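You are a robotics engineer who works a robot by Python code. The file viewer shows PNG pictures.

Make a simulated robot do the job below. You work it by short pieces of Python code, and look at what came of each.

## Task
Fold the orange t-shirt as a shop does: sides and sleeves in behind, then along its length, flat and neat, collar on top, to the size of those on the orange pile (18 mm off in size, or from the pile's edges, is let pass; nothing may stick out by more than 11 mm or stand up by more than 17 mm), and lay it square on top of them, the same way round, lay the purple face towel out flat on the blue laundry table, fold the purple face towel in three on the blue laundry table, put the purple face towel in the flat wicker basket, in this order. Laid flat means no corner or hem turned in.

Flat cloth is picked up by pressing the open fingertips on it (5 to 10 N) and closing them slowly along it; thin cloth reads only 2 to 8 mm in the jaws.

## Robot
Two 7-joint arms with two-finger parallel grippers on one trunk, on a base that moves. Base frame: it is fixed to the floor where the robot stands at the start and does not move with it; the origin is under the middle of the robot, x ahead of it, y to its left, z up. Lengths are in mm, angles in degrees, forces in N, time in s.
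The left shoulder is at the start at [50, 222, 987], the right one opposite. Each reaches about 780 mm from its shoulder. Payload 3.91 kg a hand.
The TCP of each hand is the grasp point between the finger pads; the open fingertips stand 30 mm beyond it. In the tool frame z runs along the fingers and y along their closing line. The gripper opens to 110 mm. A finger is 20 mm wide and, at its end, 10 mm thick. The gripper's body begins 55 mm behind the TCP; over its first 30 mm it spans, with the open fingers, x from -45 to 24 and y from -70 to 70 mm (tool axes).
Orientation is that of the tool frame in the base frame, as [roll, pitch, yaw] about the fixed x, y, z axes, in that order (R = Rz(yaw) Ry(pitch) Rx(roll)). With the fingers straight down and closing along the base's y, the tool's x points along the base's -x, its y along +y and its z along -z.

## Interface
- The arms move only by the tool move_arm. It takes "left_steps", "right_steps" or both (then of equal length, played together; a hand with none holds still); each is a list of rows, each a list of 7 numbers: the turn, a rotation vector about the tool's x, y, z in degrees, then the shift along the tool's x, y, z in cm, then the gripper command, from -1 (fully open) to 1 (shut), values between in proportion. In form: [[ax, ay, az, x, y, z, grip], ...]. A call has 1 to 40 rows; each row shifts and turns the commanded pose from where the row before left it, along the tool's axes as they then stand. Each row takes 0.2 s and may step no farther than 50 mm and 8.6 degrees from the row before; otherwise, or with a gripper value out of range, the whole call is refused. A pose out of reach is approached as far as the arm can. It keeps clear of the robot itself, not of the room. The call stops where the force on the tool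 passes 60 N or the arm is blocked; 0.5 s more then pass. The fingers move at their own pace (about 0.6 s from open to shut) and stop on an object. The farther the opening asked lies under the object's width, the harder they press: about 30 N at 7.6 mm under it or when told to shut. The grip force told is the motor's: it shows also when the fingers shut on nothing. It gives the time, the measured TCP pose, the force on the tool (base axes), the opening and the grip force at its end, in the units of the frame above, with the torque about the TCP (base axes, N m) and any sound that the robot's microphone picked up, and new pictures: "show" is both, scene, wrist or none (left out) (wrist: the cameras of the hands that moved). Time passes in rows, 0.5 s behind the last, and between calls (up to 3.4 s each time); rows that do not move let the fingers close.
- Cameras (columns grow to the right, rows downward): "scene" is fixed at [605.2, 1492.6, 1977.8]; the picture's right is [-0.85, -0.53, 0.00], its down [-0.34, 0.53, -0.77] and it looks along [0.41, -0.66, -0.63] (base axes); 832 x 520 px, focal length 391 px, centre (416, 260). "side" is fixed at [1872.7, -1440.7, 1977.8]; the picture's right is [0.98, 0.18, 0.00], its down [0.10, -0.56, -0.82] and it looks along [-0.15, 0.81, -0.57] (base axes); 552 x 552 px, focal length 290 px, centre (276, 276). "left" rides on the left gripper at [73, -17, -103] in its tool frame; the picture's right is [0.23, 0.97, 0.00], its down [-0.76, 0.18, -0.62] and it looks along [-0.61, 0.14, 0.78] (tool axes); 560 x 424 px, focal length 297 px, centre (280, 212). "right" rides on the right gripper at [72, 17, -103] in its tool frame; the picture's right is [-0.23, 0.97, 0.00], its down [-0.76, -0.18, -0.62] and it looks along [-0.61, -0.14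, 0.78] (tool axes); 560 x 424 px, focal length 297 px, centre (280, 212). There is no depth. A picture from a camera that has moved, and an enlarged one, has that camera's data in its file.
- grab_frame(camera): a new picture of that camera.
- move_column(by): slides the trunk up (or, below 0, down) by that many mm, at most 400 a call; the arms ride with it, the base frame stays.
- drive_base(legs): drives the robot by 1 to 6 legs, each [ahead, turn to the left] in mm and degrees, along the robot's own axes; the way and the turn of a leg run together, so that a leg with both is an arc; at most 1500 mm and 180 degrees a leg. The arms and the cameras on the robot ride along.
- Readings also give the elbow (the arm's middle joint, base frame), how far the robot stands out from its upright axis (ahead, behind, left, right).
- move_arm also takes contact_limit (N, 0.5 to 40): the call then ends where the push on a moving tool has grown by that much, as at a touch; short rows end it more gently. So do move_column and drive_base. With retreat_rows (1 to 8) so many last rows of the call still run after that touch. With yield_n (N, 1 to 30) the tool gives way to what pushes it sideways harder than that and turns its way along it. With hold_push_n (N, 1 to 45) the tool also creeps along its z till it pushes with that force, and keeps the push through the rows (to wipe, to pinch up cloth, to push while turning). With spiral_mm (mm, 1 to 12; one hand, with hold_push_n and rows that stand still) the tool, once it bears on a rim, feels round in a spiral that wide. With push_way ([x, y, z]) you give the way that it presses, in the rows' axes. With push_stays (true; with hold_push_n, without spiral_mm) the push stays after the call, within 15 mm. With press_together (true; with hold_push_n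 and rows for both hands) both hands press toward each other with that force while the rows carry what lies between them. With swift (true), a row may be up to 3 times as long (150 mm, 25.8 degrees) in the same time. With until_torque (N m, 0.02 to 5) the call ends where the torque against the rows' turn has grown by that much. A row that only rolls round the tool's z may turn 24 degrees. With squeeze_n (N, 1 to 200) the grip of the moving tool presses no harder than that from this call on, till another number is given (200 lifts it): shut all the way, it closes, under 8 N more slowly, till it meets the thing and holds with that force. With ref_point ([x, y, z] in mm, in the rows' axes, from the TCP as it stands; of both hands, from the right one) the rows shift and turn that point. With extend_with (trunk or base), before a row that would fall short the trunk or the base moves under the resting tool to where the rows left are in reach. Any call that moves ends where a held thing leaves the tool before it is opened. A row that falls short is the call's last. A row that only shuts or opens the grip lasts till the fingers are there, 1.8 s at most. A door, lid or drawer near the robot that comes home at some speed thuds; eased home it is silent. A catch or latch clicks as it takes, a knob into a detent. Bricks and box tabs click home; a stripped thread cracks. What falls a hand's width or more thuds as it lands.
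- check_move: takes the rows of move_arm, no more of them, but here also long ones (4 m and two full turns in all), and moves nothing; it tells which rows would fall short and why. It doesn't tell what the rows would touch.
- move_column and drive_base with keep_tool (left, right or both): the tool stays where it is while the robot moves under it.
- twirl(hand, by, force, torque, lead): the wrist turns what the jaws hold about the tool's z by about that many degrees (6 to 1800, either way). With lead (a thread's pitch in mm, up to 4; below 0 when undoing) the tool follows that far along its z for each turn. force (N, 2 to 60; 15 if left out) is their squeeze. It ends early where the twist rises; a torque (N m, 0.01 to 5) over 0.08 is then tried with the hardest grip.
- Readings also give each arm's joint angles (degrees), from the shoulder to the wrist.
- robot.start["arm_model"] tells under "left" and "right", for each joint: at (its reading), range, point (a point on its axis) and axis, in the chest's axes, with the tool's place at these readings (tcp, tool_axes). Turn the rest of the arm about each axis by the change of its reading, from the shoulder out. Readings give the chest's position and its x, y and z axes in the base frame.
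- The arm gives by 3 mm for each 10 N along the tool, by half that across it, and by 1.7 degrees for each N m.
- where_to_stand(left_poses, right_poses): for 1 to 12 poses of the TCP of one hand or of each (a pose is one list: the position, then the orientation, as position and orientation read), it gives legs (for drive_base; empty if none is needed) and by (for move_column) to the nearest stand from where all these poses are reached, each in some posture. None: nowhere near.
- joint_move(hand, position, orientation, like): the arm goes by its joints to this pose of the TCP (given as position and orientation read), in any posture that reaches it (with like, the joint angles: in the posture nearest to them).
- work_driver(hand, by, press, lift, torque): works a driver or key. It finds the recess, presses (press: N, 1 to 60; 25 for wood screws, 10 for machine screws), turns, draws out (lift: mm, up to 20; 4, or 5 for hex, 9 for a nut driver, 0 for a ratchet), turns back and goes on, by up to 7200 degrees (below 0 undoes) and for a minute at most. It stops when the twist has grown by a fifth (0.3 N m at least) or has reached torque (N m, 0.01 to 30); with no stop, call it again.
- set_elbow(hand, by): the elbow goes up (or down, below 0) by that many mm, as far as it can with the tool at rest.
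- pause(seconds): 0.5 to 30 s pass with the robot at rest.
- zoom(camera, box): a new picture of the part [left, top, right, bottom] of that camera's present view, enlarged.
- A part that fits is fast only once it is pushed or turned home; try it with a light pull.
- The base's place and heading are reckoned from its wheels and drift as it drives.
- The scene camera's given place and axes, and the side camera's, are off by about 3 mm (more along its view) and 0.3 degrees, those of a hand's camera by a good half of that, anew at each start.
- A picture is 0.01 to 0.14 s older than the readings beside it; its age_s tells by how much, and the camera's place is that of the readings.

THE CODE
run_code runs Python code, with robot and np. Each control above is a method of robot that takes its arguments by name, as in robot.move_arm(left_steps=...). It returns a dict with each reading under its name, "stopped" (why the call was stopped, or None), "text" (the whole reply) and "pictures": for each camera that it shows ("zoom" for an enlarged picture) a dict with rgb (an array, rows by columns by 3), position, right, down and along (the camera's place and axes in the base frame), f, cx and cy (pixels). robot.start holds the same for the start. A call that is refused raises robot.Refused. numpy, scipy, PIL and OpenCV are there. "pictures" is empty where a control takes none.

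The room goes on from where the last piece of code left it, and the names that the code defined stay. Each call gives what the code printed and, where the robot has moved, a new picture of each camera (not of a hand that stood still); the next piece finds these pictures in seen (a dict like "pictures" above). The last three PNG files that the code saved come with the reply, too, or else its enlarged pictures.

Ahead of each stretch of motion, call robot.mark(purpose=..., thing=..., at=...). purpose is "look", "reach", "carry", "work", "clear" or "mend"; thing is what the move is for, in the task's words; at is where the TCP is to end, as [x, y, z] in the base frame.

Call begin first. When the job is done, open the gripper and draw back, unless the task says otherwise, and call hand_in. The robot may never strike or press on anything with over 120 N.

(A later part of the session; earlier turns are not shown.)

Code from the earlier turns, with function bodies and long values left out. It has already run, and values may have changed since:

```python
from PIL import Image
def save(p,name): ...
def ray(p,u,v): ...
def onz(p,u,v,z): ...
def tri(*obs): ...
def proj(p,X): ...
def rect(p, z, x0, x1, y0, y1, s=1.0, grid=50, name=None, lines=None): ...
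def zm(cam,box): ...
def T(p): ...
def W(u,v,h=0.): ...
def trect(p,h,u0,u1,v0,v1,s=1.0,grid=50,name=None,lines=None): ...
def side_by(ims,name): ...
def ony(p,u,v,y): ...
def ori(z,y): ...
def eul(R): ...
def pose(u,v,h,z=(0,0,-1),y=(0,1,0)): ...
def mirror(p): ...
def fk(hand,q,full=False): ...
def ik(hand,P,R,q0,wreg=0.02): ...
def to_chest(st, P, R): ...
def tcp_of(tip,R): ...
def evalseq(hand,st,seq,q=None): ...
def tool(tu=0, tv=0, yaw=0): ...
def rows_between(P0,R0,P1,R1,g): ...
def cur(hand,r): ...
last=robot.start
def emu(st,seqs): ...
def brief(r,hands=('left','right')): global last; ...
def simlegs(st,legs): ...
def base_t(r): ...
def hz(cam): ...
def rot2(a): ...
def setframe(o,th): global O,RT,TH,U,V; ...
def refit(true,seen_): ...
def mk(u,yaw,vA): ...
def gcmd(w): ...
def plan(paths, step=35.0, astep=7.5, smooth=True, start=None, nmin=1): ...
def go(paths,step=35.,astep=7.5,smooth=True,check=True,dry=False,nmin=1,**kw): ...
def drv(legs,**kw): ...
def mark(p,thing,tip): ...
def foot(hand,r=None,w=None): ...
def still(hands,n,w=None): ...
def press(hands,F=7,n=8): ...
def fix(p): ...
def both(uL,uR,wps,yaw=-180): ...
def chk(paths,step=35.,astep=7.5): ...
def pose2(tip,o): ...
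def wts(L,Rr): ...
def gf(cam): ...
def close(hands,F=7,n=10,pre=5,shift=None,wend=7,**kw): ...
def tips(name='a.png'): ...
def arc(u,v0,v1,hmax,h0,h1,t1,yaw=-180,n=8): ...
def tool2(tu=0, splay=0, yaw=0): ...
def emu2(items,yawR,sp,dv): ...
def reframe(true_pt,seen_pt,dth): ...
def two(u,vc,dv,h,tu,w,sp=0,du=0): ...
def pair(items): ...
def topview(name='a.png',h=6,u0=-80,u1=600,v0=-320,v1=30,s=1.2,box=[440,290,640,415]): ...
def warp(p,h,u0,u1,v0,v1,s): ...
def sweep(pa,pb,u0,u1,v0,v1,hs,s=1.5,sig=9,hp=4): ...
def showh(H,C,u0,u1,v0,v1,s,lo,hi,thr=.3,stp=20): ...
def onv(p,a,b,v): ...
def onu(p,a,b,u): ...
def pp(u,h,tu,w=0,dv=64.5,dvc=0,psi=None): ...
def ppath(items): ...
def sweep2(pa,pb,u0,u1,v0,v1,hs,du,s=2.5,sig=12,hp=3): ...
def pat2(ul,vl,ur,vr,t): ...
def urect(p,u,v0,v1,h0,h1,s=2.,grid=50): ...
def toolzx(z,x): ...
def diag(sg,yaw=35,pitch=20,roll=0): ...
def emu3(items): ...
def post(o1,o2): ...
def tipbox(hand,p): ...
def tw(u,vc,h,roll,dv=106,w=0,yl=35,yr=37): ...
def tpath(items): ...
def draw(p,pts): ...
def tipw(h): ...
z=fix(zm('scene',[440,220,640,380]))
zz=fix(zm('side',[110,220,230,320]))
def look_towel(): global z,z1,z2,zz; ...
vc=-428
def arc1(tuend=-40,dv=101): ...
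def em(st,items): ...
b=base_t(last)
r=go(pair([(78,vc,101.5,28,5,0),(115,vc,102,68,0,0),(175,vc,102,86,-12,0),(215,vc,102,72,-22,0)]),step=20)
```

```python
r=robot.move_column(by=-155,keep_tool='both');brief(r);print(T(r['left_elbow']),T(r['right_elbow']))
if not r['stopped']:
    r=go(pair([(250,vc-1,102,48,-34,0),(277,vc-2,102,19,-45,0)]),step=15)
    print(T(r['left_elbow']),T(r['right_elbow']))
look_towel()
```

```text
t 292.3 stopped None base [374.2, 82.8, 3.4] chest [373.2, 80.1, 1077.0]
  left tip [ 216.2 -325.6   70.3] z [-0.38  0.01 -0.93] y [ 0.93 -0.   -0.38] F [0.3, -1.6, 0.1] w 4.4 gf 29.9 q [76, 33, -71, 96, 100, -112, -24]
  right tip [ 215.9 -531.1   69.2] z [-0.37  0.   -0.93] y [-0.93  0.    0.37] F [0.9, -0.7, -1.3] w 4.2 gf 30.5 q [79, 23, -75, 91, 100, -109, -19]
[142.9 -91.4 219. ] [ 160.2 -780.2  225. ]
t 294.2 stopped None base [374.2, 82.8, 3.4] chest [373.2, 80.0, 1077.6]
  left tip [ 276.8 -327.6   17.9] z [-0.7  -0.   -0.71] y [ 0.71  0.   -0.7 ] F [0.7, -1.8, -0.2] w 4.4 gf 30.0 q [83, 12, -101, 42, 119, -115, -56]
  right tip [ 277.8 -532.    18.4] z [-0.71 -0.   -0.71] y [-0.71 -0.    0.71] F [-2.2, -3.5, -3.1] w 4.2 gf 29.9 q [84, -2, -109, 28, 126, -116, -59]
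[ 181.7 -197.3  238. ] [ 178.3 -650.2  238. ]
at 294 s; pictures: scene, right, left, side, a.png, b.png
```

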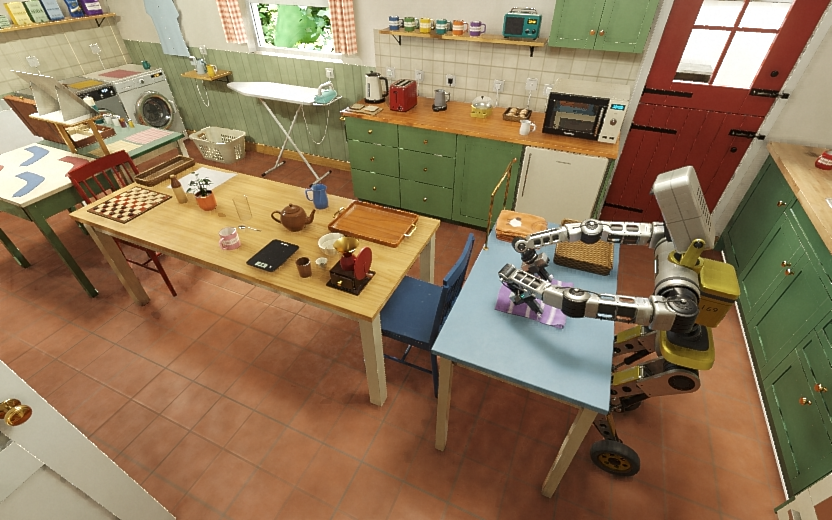

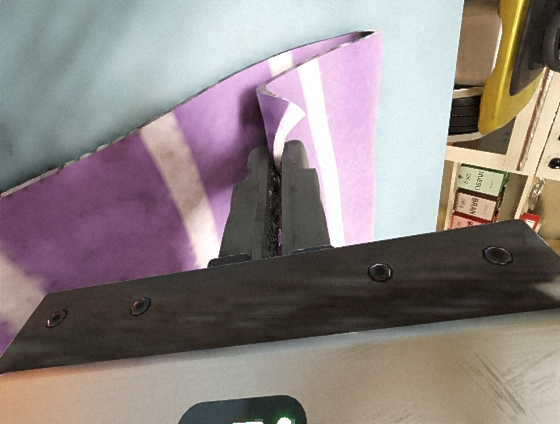

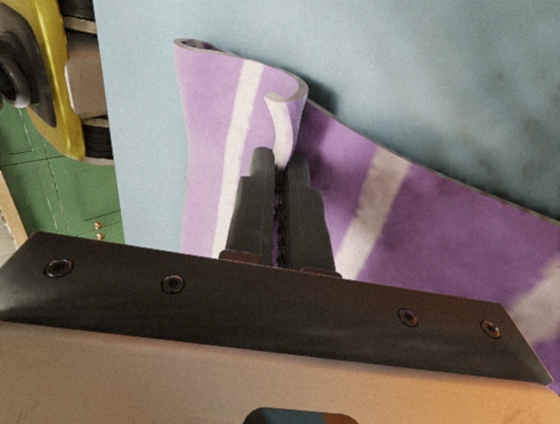

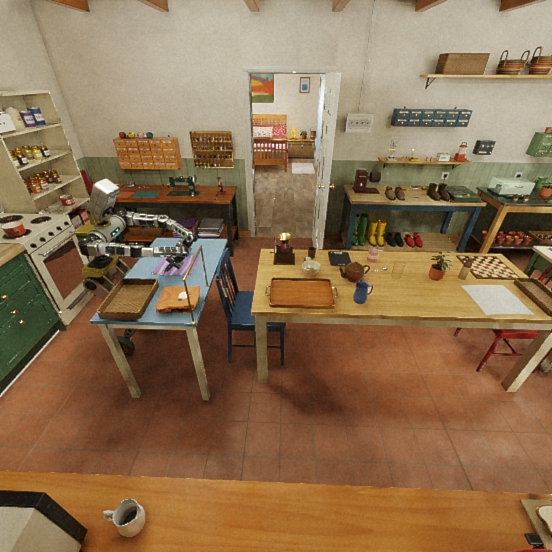

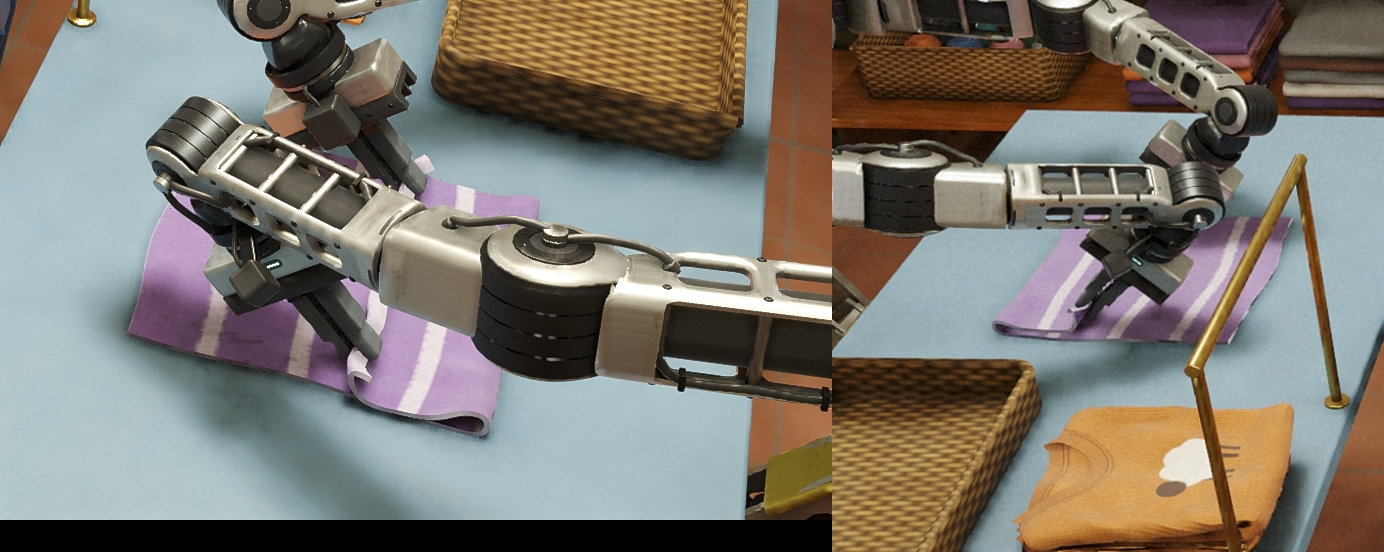

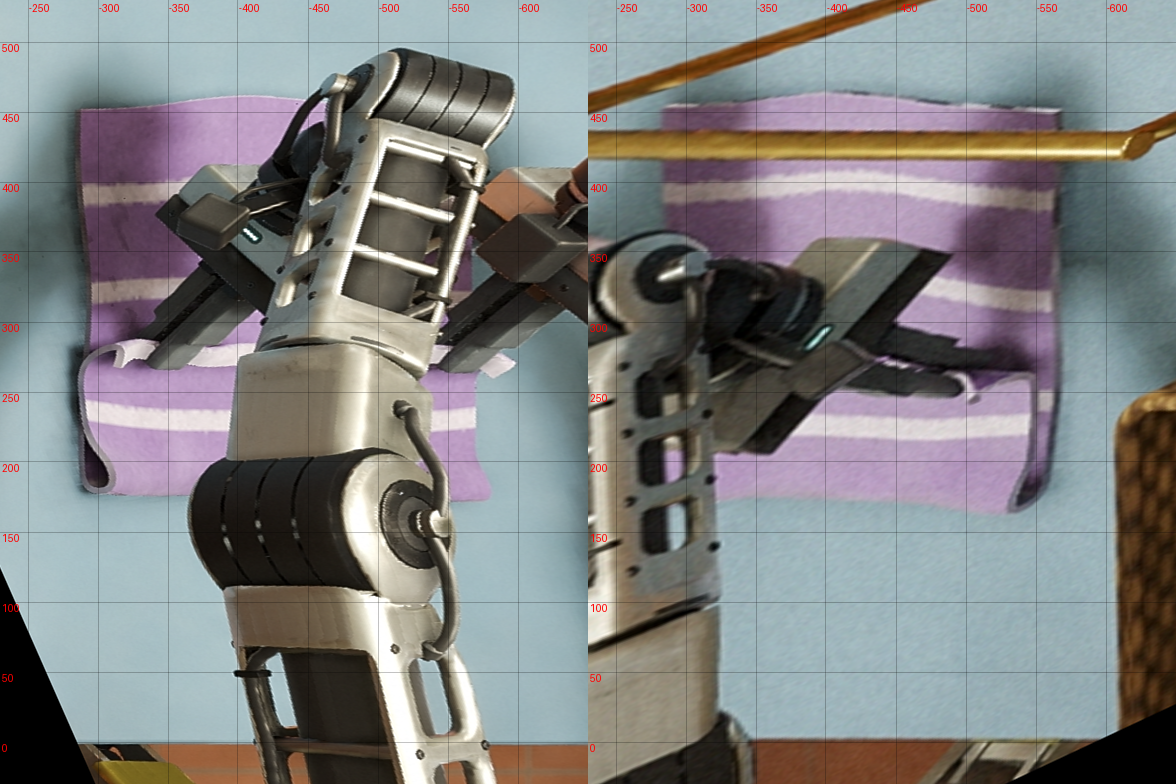

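```python
mark('clear','purple face towel',(370,vc-6,60))
p1=pair([(279,vc-2,102,22,-44,22)])
p2=pair([(312,vc-2,102,24,-32,24),(345,vc-4,102,42,-20,34),(385,vc-6,102,62,-8,44)])
print(chk({h:p1[h]+p2[h] for h in p1},step=15))
r=go(p1,nmin=3)
r=go(p2,step=15)
look_towel()
```

```text
(9, 'every row is in reach')
t 295.3 stopped None base [374.2, 82.8, 3.4] chest [373.2, 80.1, 1077.6]
  left tip [ 278.5 -327.8   21.4] z [-0.7  -0.   -0.72] y [ 0.72  0.   -0.7 ] F [1.0, -1.2, -1.4] w 21.6 gf 0.2 q [84, 12, -101, 43, 119, -115, -55]
  right tip [ 277.5 -531.9   22. ] z [-0.7  -0.   -0.72] y [-0.72 -0.    0.7 ] F [1.2, -4.2, -4.3] w 22.0 gf 0.1 q [85, -1, -108, 31, 126, -114, -57]
t 297.5 stopped None base [374.2, 82.8, 3.4] chest [373.2, 80.0, 1076.3]
  left tip [ 386. -332.   63.] z [-0.14 -0.01 -0.99] y [ 0.99 -0.01 -0.14] F [-0.1, -0.4, -0.4] w 43.6 gf 0.1 q [96, 17, -101, 56, 105, -92, -52]
  right tip [ 385.5 -536.8   62.4] z [-0.13  0.   -0.99] y [-0.99  0.    0.13] F [1.1, -3.2, -2.2] w 44.0 gf 0.0 q [99, 7, -110, 49, 114, -88, -52]
at 298 s; pictures: scene, right, left, side, a.png, b.png
```

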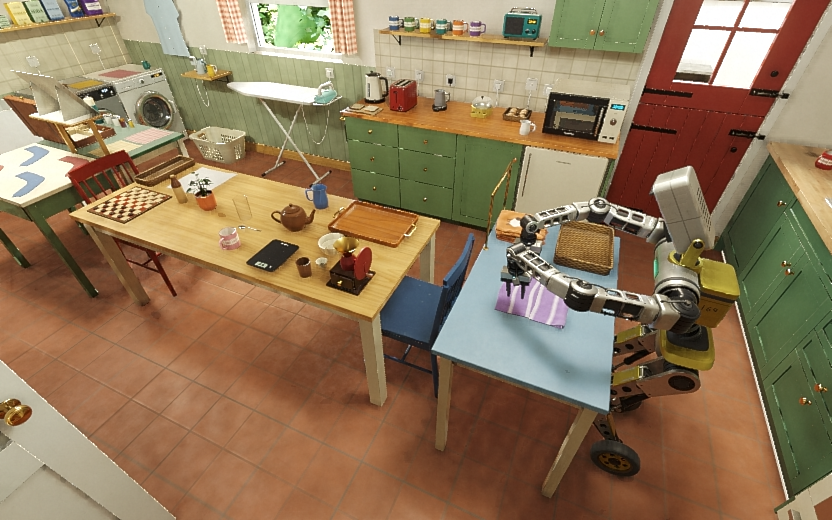

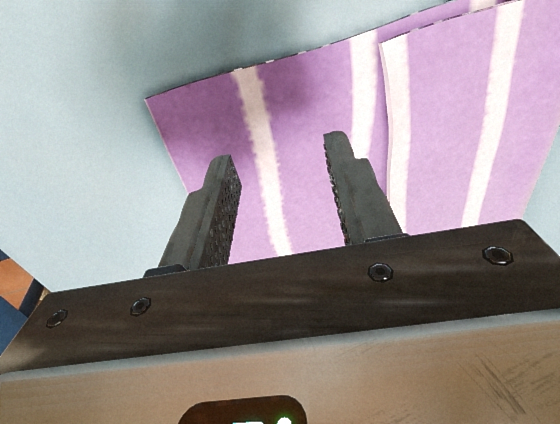

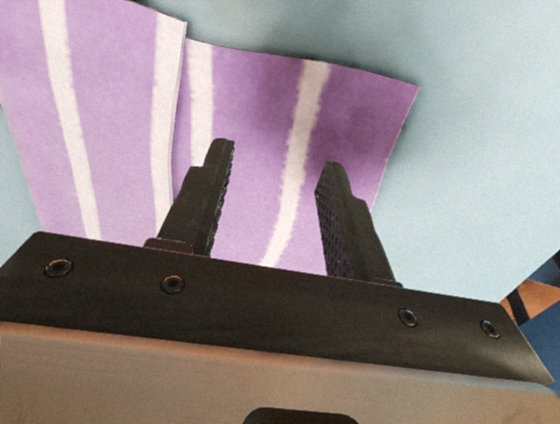

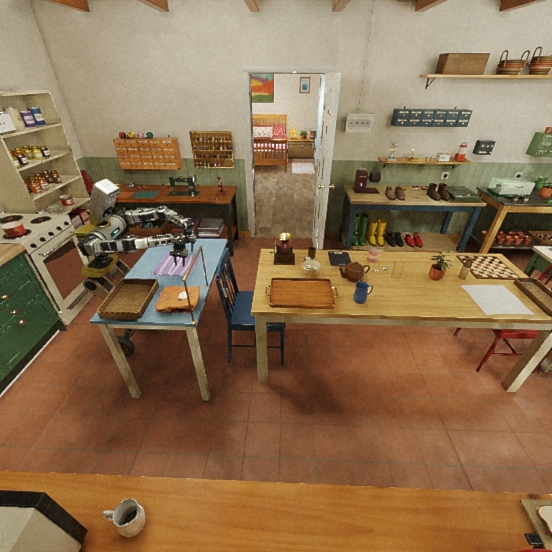

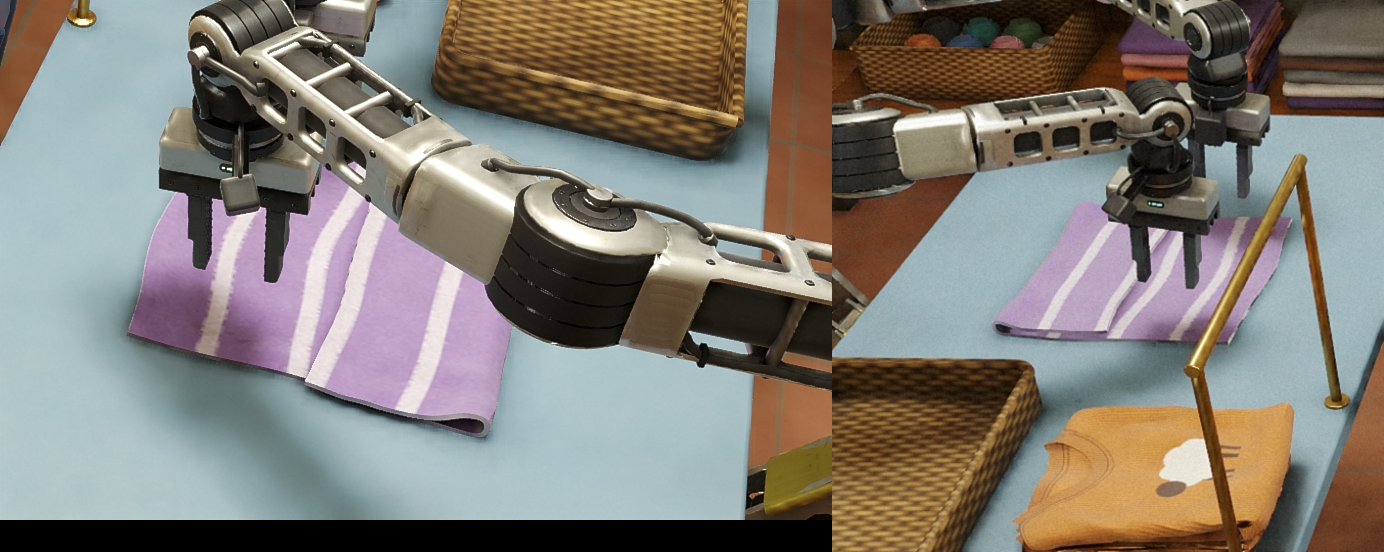

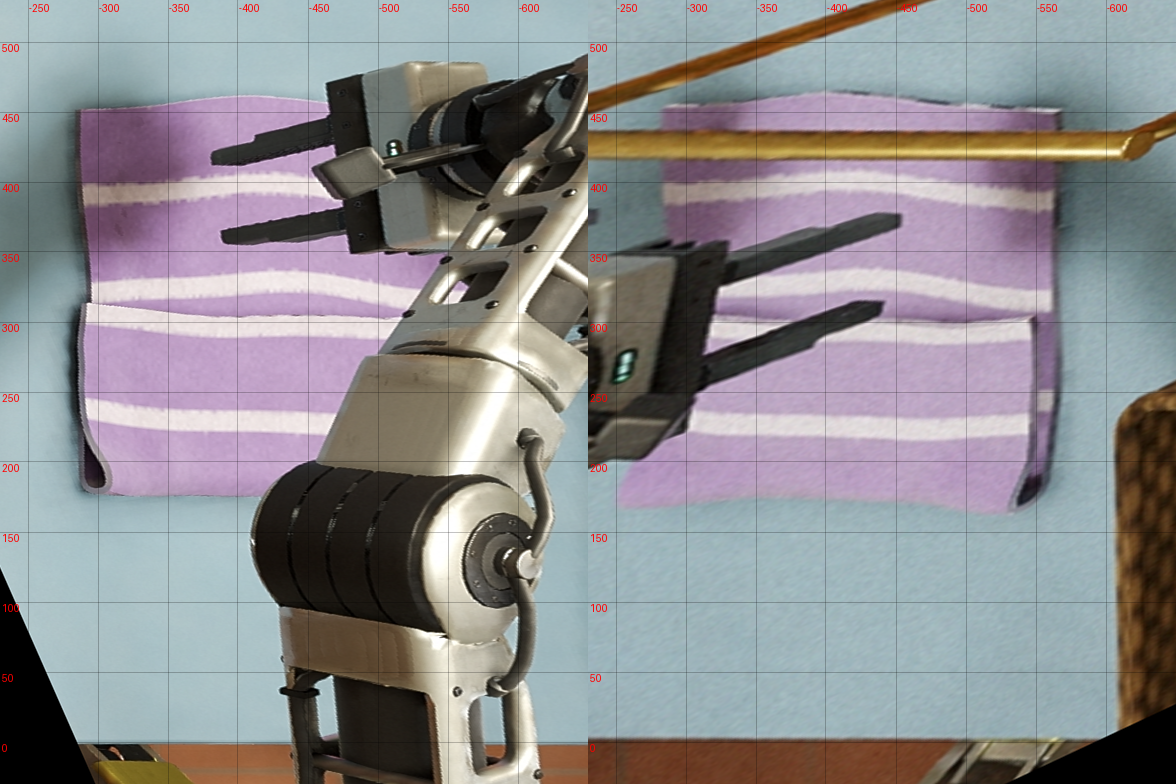

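```python
L=gf('left');Rr=gf('right')
side_by([trect(L,5,230,480,-440,-250,3,lines=foot('left')),trect(Rr,5,230,480,-620,-430,3,lines=foot('right'))],'c.png')
```

```text
at 298 s; pictures: c.png
```

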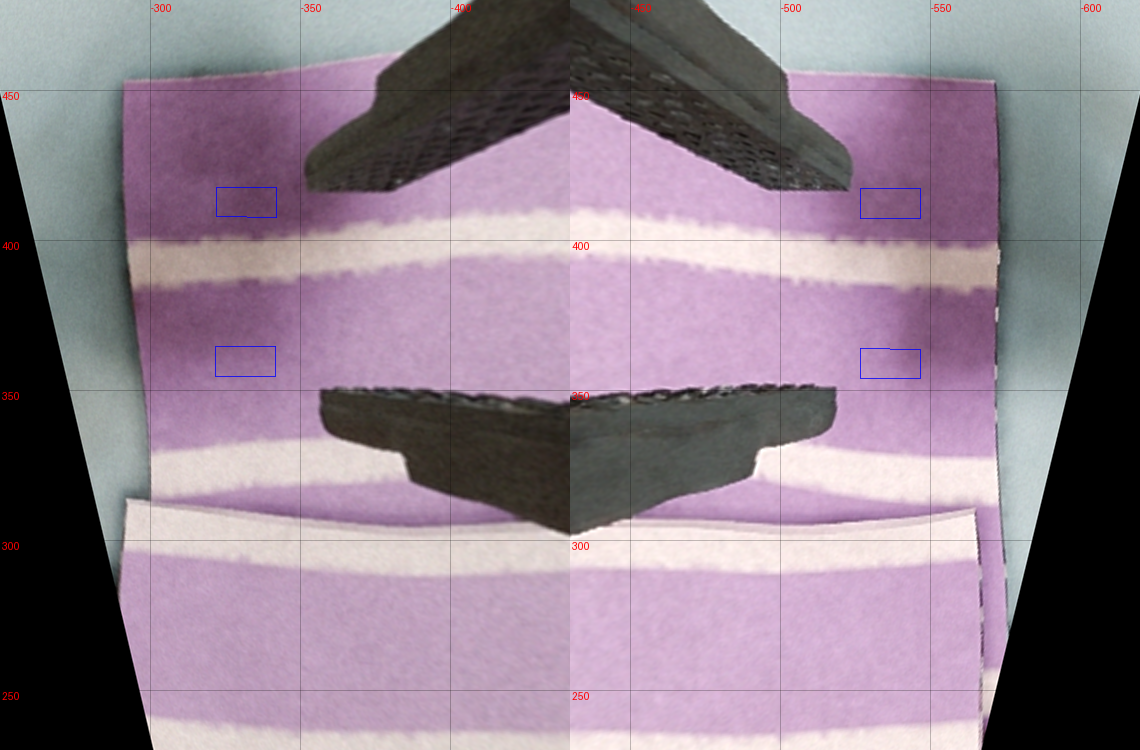

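```python
vc=-431.5
mark('reach','purple face towel',(442,vc,2))
r=go(pair([(432,vc,102,36,-4,44),(442.5,vc,102,6,-3,44)]),step=18)
r=press(('left','right'),7,5)
tips('b.png')
r=close(('left','right'),7,10,pre=1,shift=dict(left=-17,right=17),wend=8)
tips('a.png')
```

```text
5 rows; right hand would fall short: row 5 (row 5: the arm is stretched; short by 14.0 mm and 0.0 degrees; no clear posture reaches the last pose from here; it does with the base 100.0 mm ahead and 0.0 to the left; it does with the tool turned by [1.0, -15.0, 0.0] degrees about the base axes; with extend_with the robot looks for a place from which the rows are in reach)
Traceback (most recent call last):
  File "code109", line 3, in <module>
    r=go(pair([(432,vc,102,36,-4,44),(442.5,vc,102,6,-3,44)]),step=18)
  File "code14", line 39, in go
    if 'short' in c: raise RuntimeError('falls short')
                     ^^^^^^^^^^^^^^^^^^^^^^^^^^^^^^^^^
RuntimeError: falls short
at 298 s; pictures: scene, side
```

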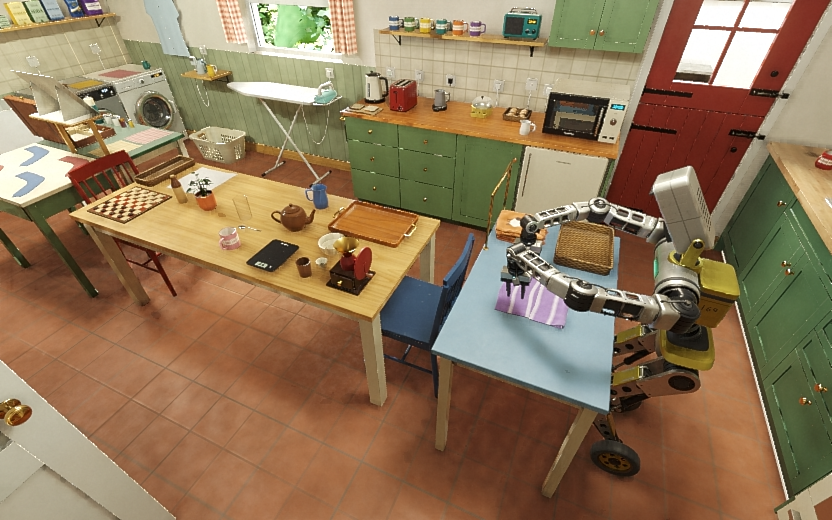

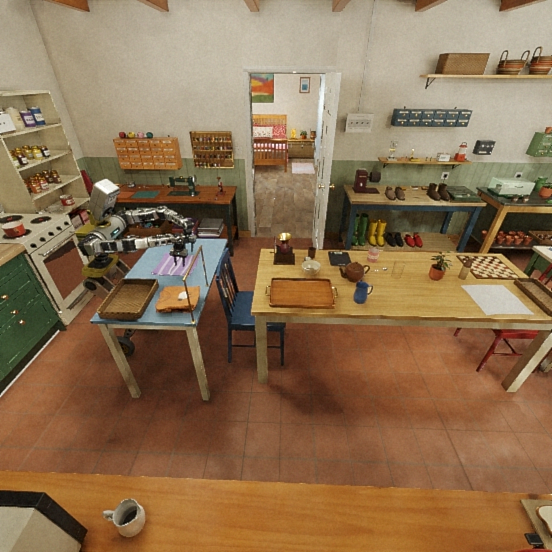

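```python
z1=fix(zm('scene',[580,270,740,430]));z2=fix(zm('side',[70,225,170,365]))
side_by([Image.fromarray(z1['rgb']),Image.fromarray(z2['rgb'])],'a.png')
for sp,tu,u,w in [(0,-3,442.5,44),(8,-2,440,40),(12,-2,440,40),(10,-1,440,40),(0,0,440,40)]:
    print(sp,tu,u,chk(pair([(u-10,vc,104,36,tu,w,sp),(u,vc,104,-2,tu,w,sp)]),step=18)[1][:200])
```

```text
0 -3 442.5 right hand would fall short: row 6 (row 6: the arm is stretched; short by 16.0 mm and 0.0 degrees; the last pose is in reach with the trunk moved by -50.0 mm; with extend_with the robot looks for a pl
8 -2 440 every row is in reach
12 -2 440 every row is in reach
10 -1 440 every row is in reach
0 0 440 every row is in reach
at 298 s; pictures: scene, side, a.png
```

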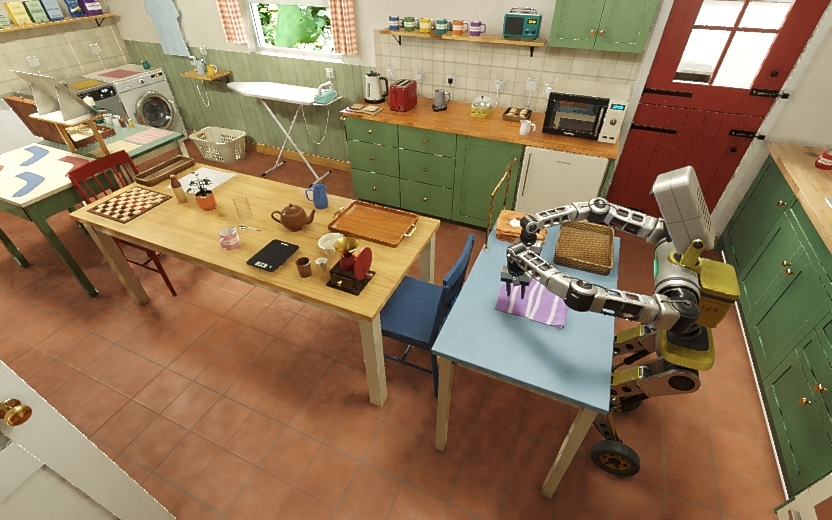

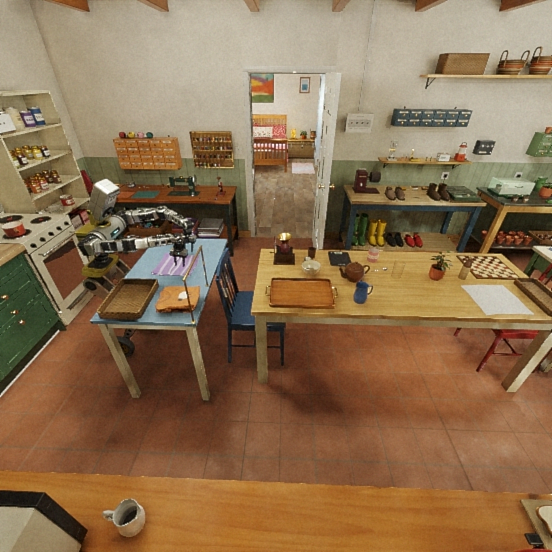

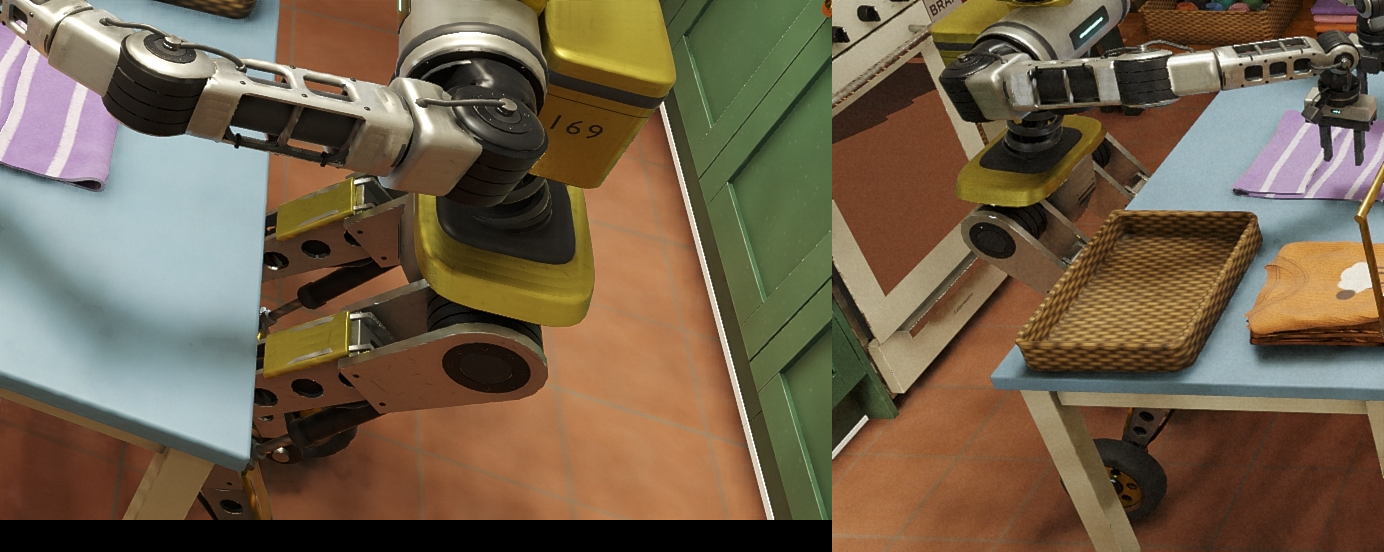

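```python
r=drv([[28,0]]);brief(r)
L=gf('left');Rr=gf('right')
side_by([trect(L,5,280,500,-440,-250,3,lines=foot('left')),trect(Rr,5,280,500,-620,-430,3,lines=foot('right'))],'c.png')
```

```text
t 298.6 stopped None base [402.1, 84.2, 3.5] chest [400.5, 81.7, 1076.3]
table base [-134.9 -454.8   -0.5] []
t 298.6 stopped None base [402.1, 84.2, 3.5] chest [400.5, 81.7, 1076.3]
  left tip [ 413.  -332.4   62.4] z [-0.14 -0.01 -0.99] y [ 0.99 -0.01 -0.14] F [-0.4, -0.1, -0.5] w 43.6 gf 0.1 q [96, 17, -101, 56, 105, -92, -52]
  right tip [ 412.4 -536.7   62. ] z [-0.13  0.   -0.99] y [-0.99  0.    0.13] F [0.3, -2.8, -2.5] w 44.0 gf 0.0 q [99, 7, -110, 49, 114, -88, -52]
at 299 s; pictures: scene, right, left, side, c.png
```

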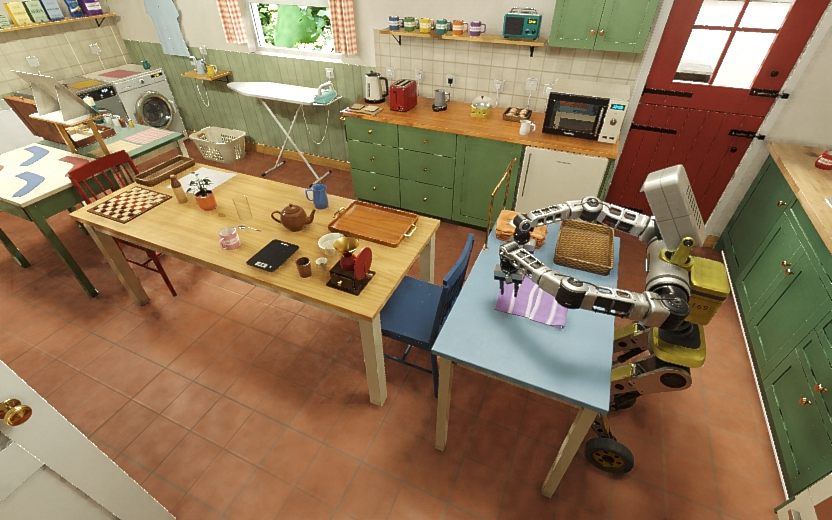

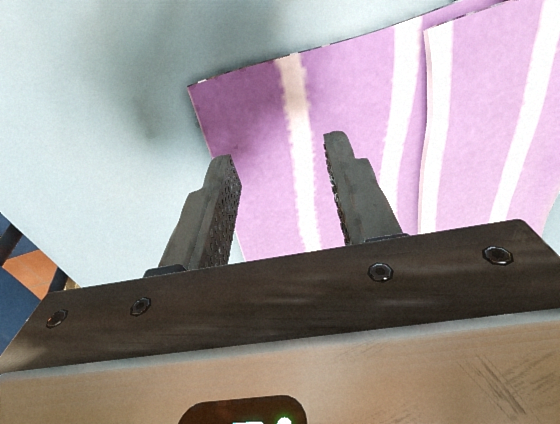

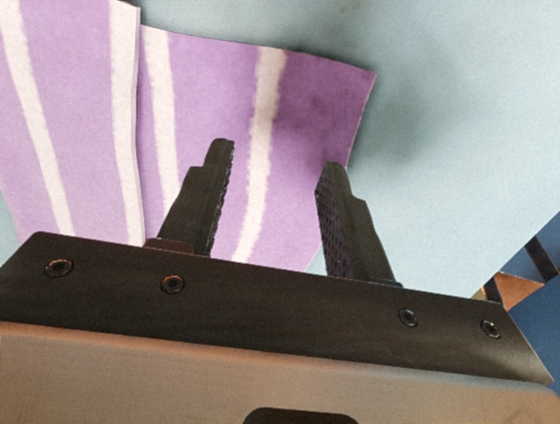

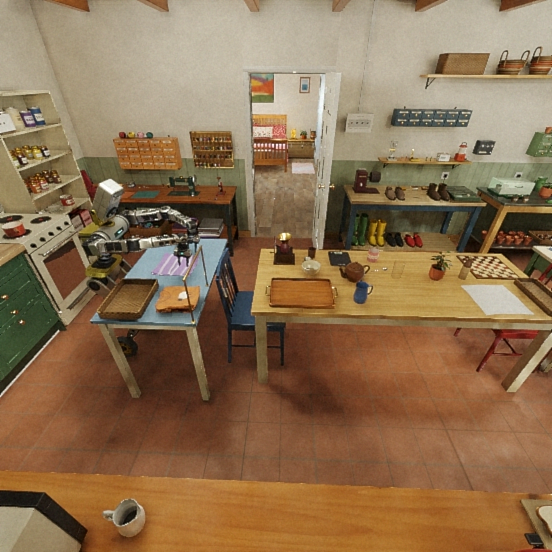

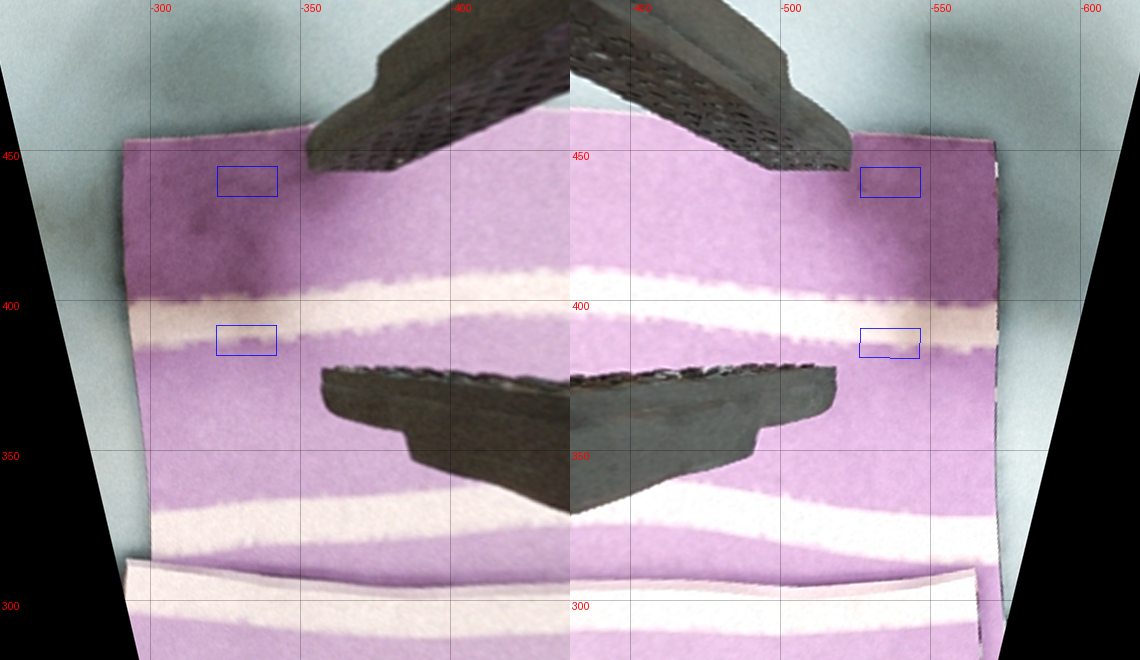

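```python
r=go(pair([(438,vc,102,32,-4,44),(442.5,vc,102,5,-3,44)]),step=18)
r=press(('left','right'),7,5)
tips('b.png')
r=close(('left','right'),7,10,pre=1,shift=dict(left=-17,right=17),wend=8)
tips('a.png')
```

```text
t 300.4 stopped None base [402.2, 84.2, 3.5] chest [400.3, 81.7, 1076.3]
  left tip [ 441.7 -330.2    5. ] z [-0.06 -0.   -1.  ] y [ 1.   -0.   -0.06] F [0.9, 0.9, 0.7] w 43.6 gf 0.1 q [89, 14, -101, 49, 99, -84, -56]
  right tip [ 442.4 -533.6    5.1] z [-0.05  0.   -1.  ] y [-1.    0.    0.05] F [0.8, -2.9, -1.5] w 44.0 gf 0.0 q [92, 3, -110, 40, 108, -81, -56]
t 301.6 stopped None base [402.2, 84.2, 3.5] chest [399.4, 81.7, 1076.5]
  left tip [ 4.418e+02 -3.299e+02 -4.000e-01] z [-0.05 -0.01 -1.  ] y [ 1.   -0.   -0.05] F [1.1, 0.6, 6.8] w 43.6 gf 0.0 q [89, 14, -101, 49, 99, -83, -56]
  right tip [ 4.422e+02 -5.338e+02 -2.000e-01] z [-0.05  0.01 -1.  ] y [-1.    0.    0.05] F [3.2, -2.3, 7.8] w 43.8 gf 0.1 q [91, 3, -110, 40, 108, -80, -56]
t 309.2 stopped None base [402.2, 84.2, 3.5] chest [399.5, 81.5, 1076.3]
  left tip [ 425.1 -330.7    0.6] z [-0.05 -0.   -1.  ] y [ 1.   -0.   -0.05] F [2.0, -1.8, 6.1] w 7.8 gf 4.8 q [89, 18, -101, 58, 97, -82, -51]
  right tip [ 426.3 -533.3    0.8] z [-0.05  0.   -1.  ] y [-1.    0.    0.05] F [6.0, -1.7, 6.7] w 7.6 gf 4.0 q [92, 7, -110, 50, 107, -79, -50]
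at 309 s; pictures: scene, right, left, side, b.png, a.png
```

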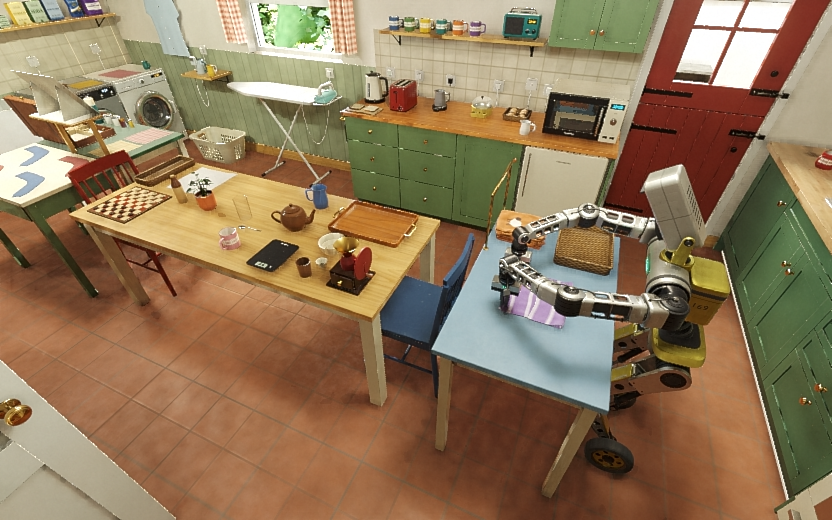

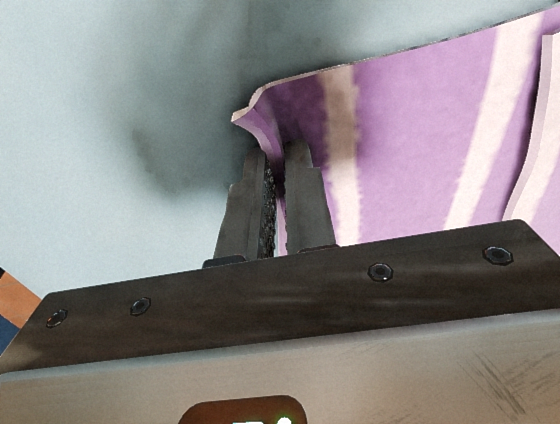

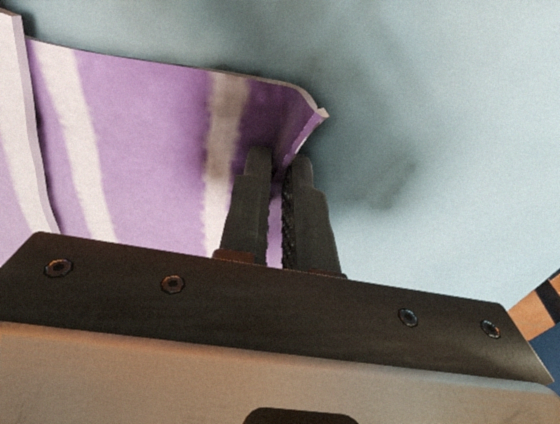

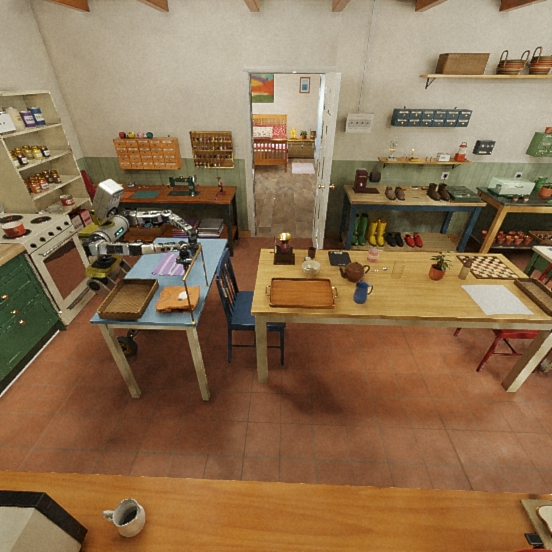

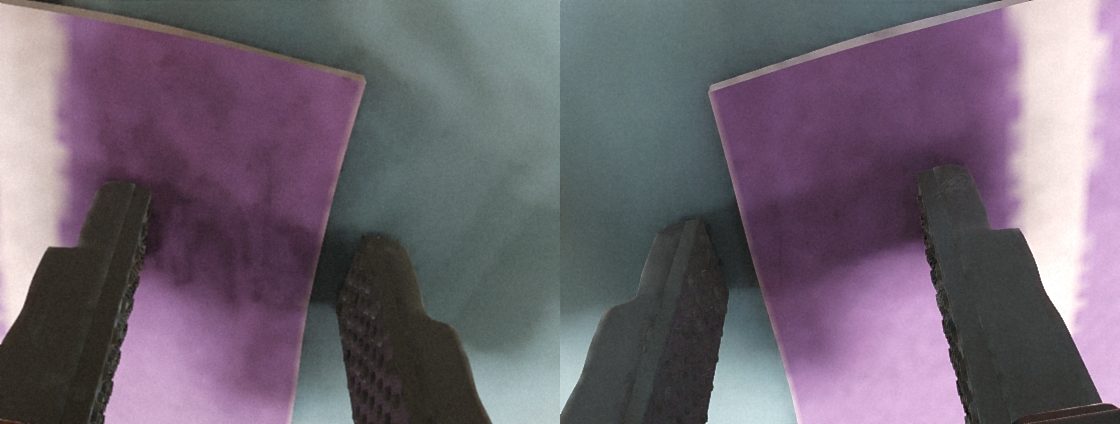

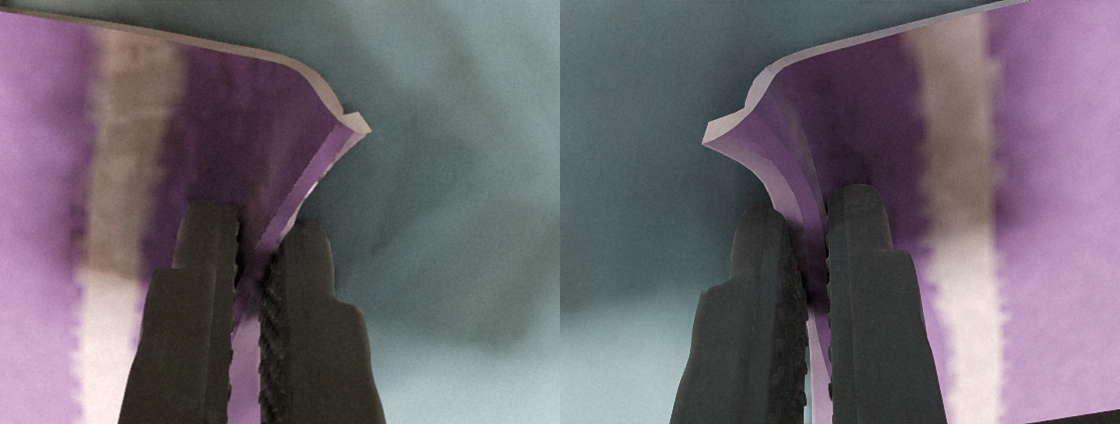

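```python
mark('work','purple face towel',(217,vc,22))
r=go(pair([(418,vc,102.5,28,-4,0),(380,vc,103,74,6,0)]),step=20)
if min(r['left_grip_width'],r['right_grip_width'])>2:
    r=drv([[-112,0]]);brief(r)
look_towel()
```

```text
t 310.9 stopped None base [402.2, 84.2, 3.5] chest [400.3, 81.7, 1076.1]
  left tip [ 379.6 -328.    70.5] z [ 0.1 -0.  -1. ] y [ 1.  -0.   0.1] F [0.6, -0.8, -0.2] w 4.2 gf 29.9 q [99, 31, -100, 87, 93, -82, -34]
  right tip [ 378.3 -534.4   68.9] z [ 0.09  0.   -1.  ] y [-1.   -0.   -0.09] F [1.9, 0.2, -2.0] w 4.0 gf 29.6 q [105, 19, -110, 82, 102, -75, -32]
t 312.4 stopped None base [284.4, 73.2, 3.4] chest [285.4, 74.8, 1076.0]
table base [-253.  -457.6   -0.6] []
t 312.4 stopped None base [284.4, 73.2, 3.4] chest [285.4, 74.8, 1076.0]
  left tip [ 264.8 -329.8   70.2] z [ 0.1 -0.  -1. ] y [ 1.   -0.01  0.1 ] F [0.9, -0.7, 0.0] w 4.2 gf 30.0 q [99, 31, -100, 87, 93, -82, -34]
  right tip [ 263.  -535.8   68.7] z [ 0.09  0.   -1.  ] y [-1.   -0.   -0.09] F [2.3, 0.1, -2.8] w 4.0 gf 30.0 q [105, 19, -110, 82, 102, -75, -32]
at 312 s; pictures: scene, right, left, side, a.png, b.png
```

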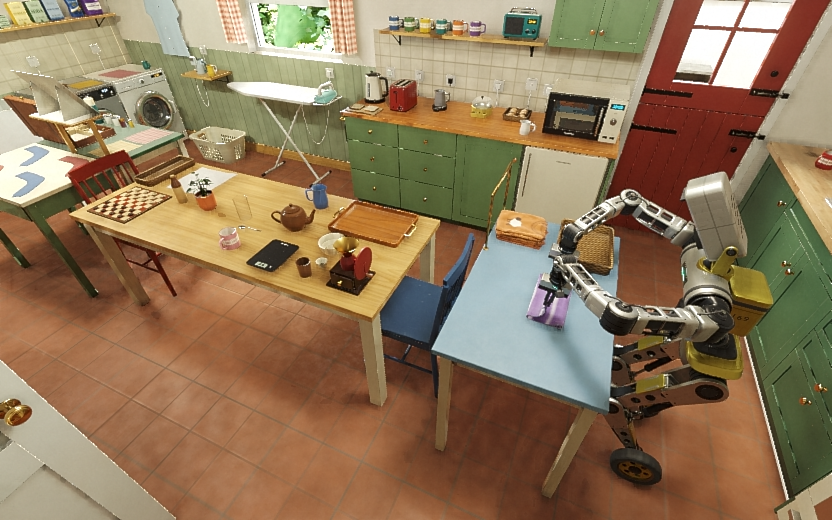

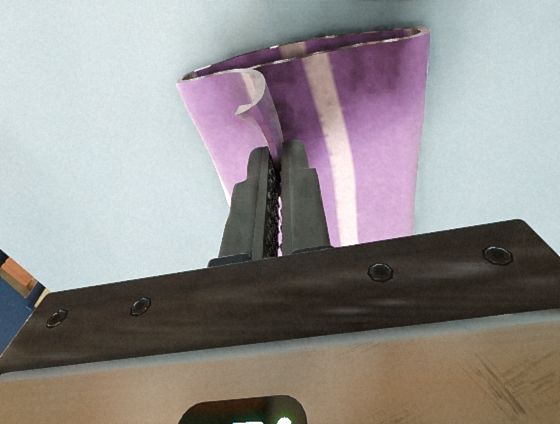

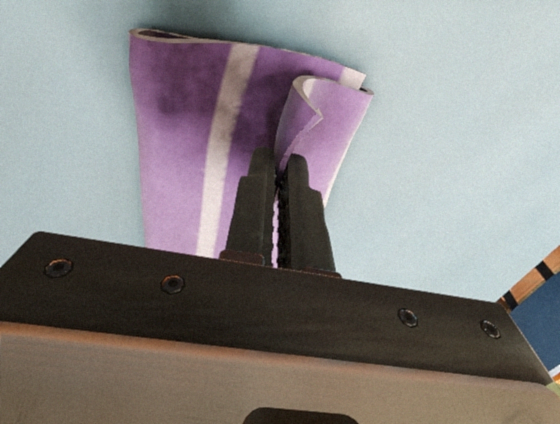

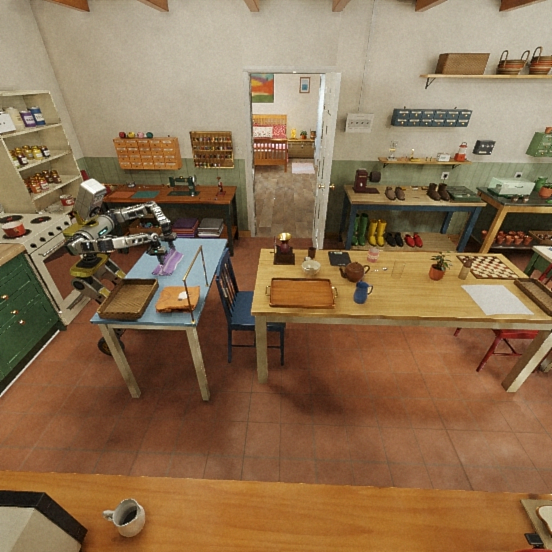

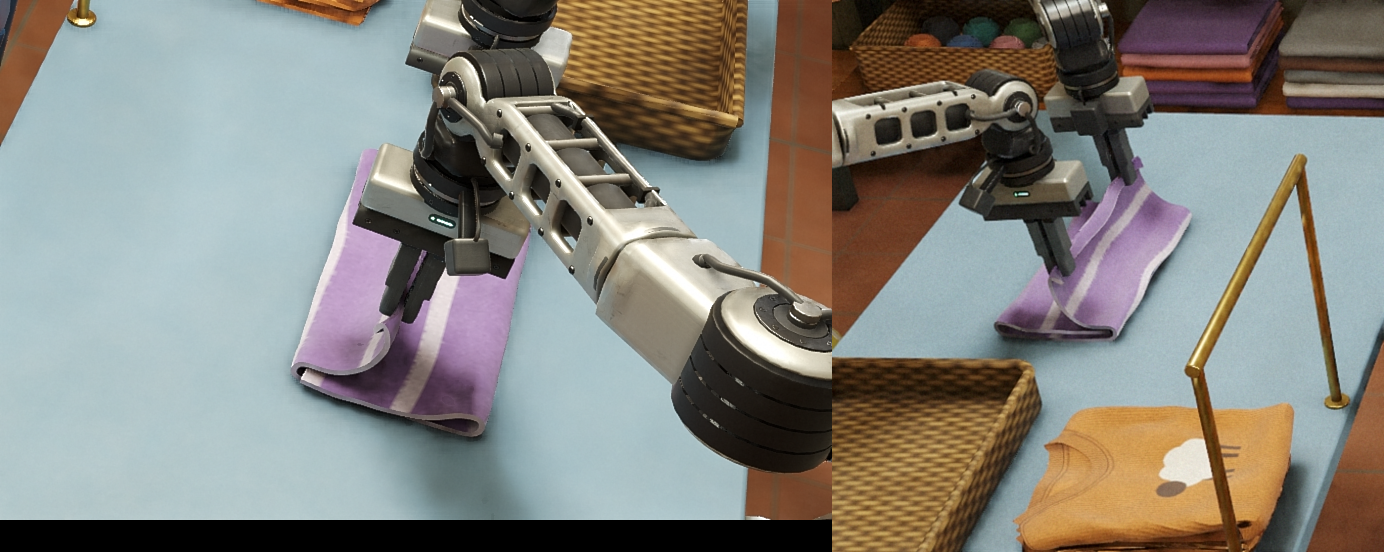

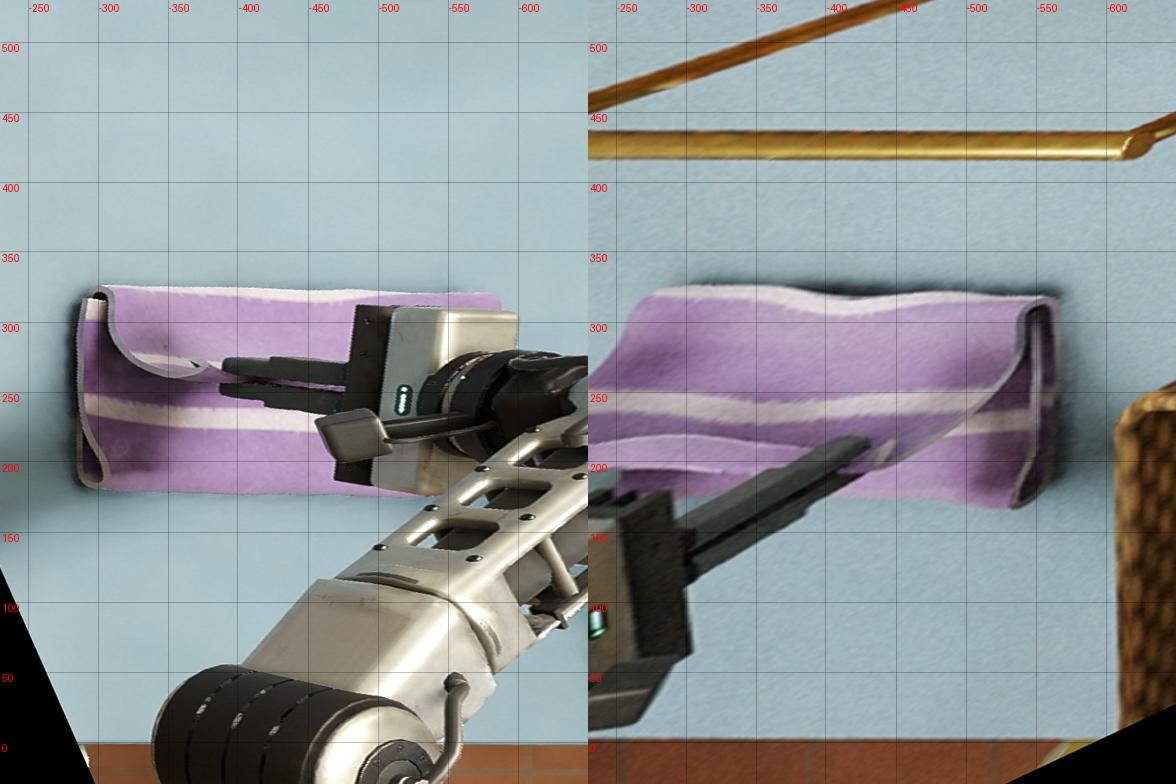

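```python
L=gf('left');Rr=gf('right')
side_by([trect(L,9,130,360,-420,-250,3,lines=foot('left')),trect(Rr,9,130,360,-620,-450,3,lines=foot('right'))],'c.png')
side_by([trect(z,9,130,360,-620,-250,1.8),trect(zz,9,130,360,-620,-250,1.8)],'b.png')
```

```text
at 312 s; pictures: c.png, b.png
```

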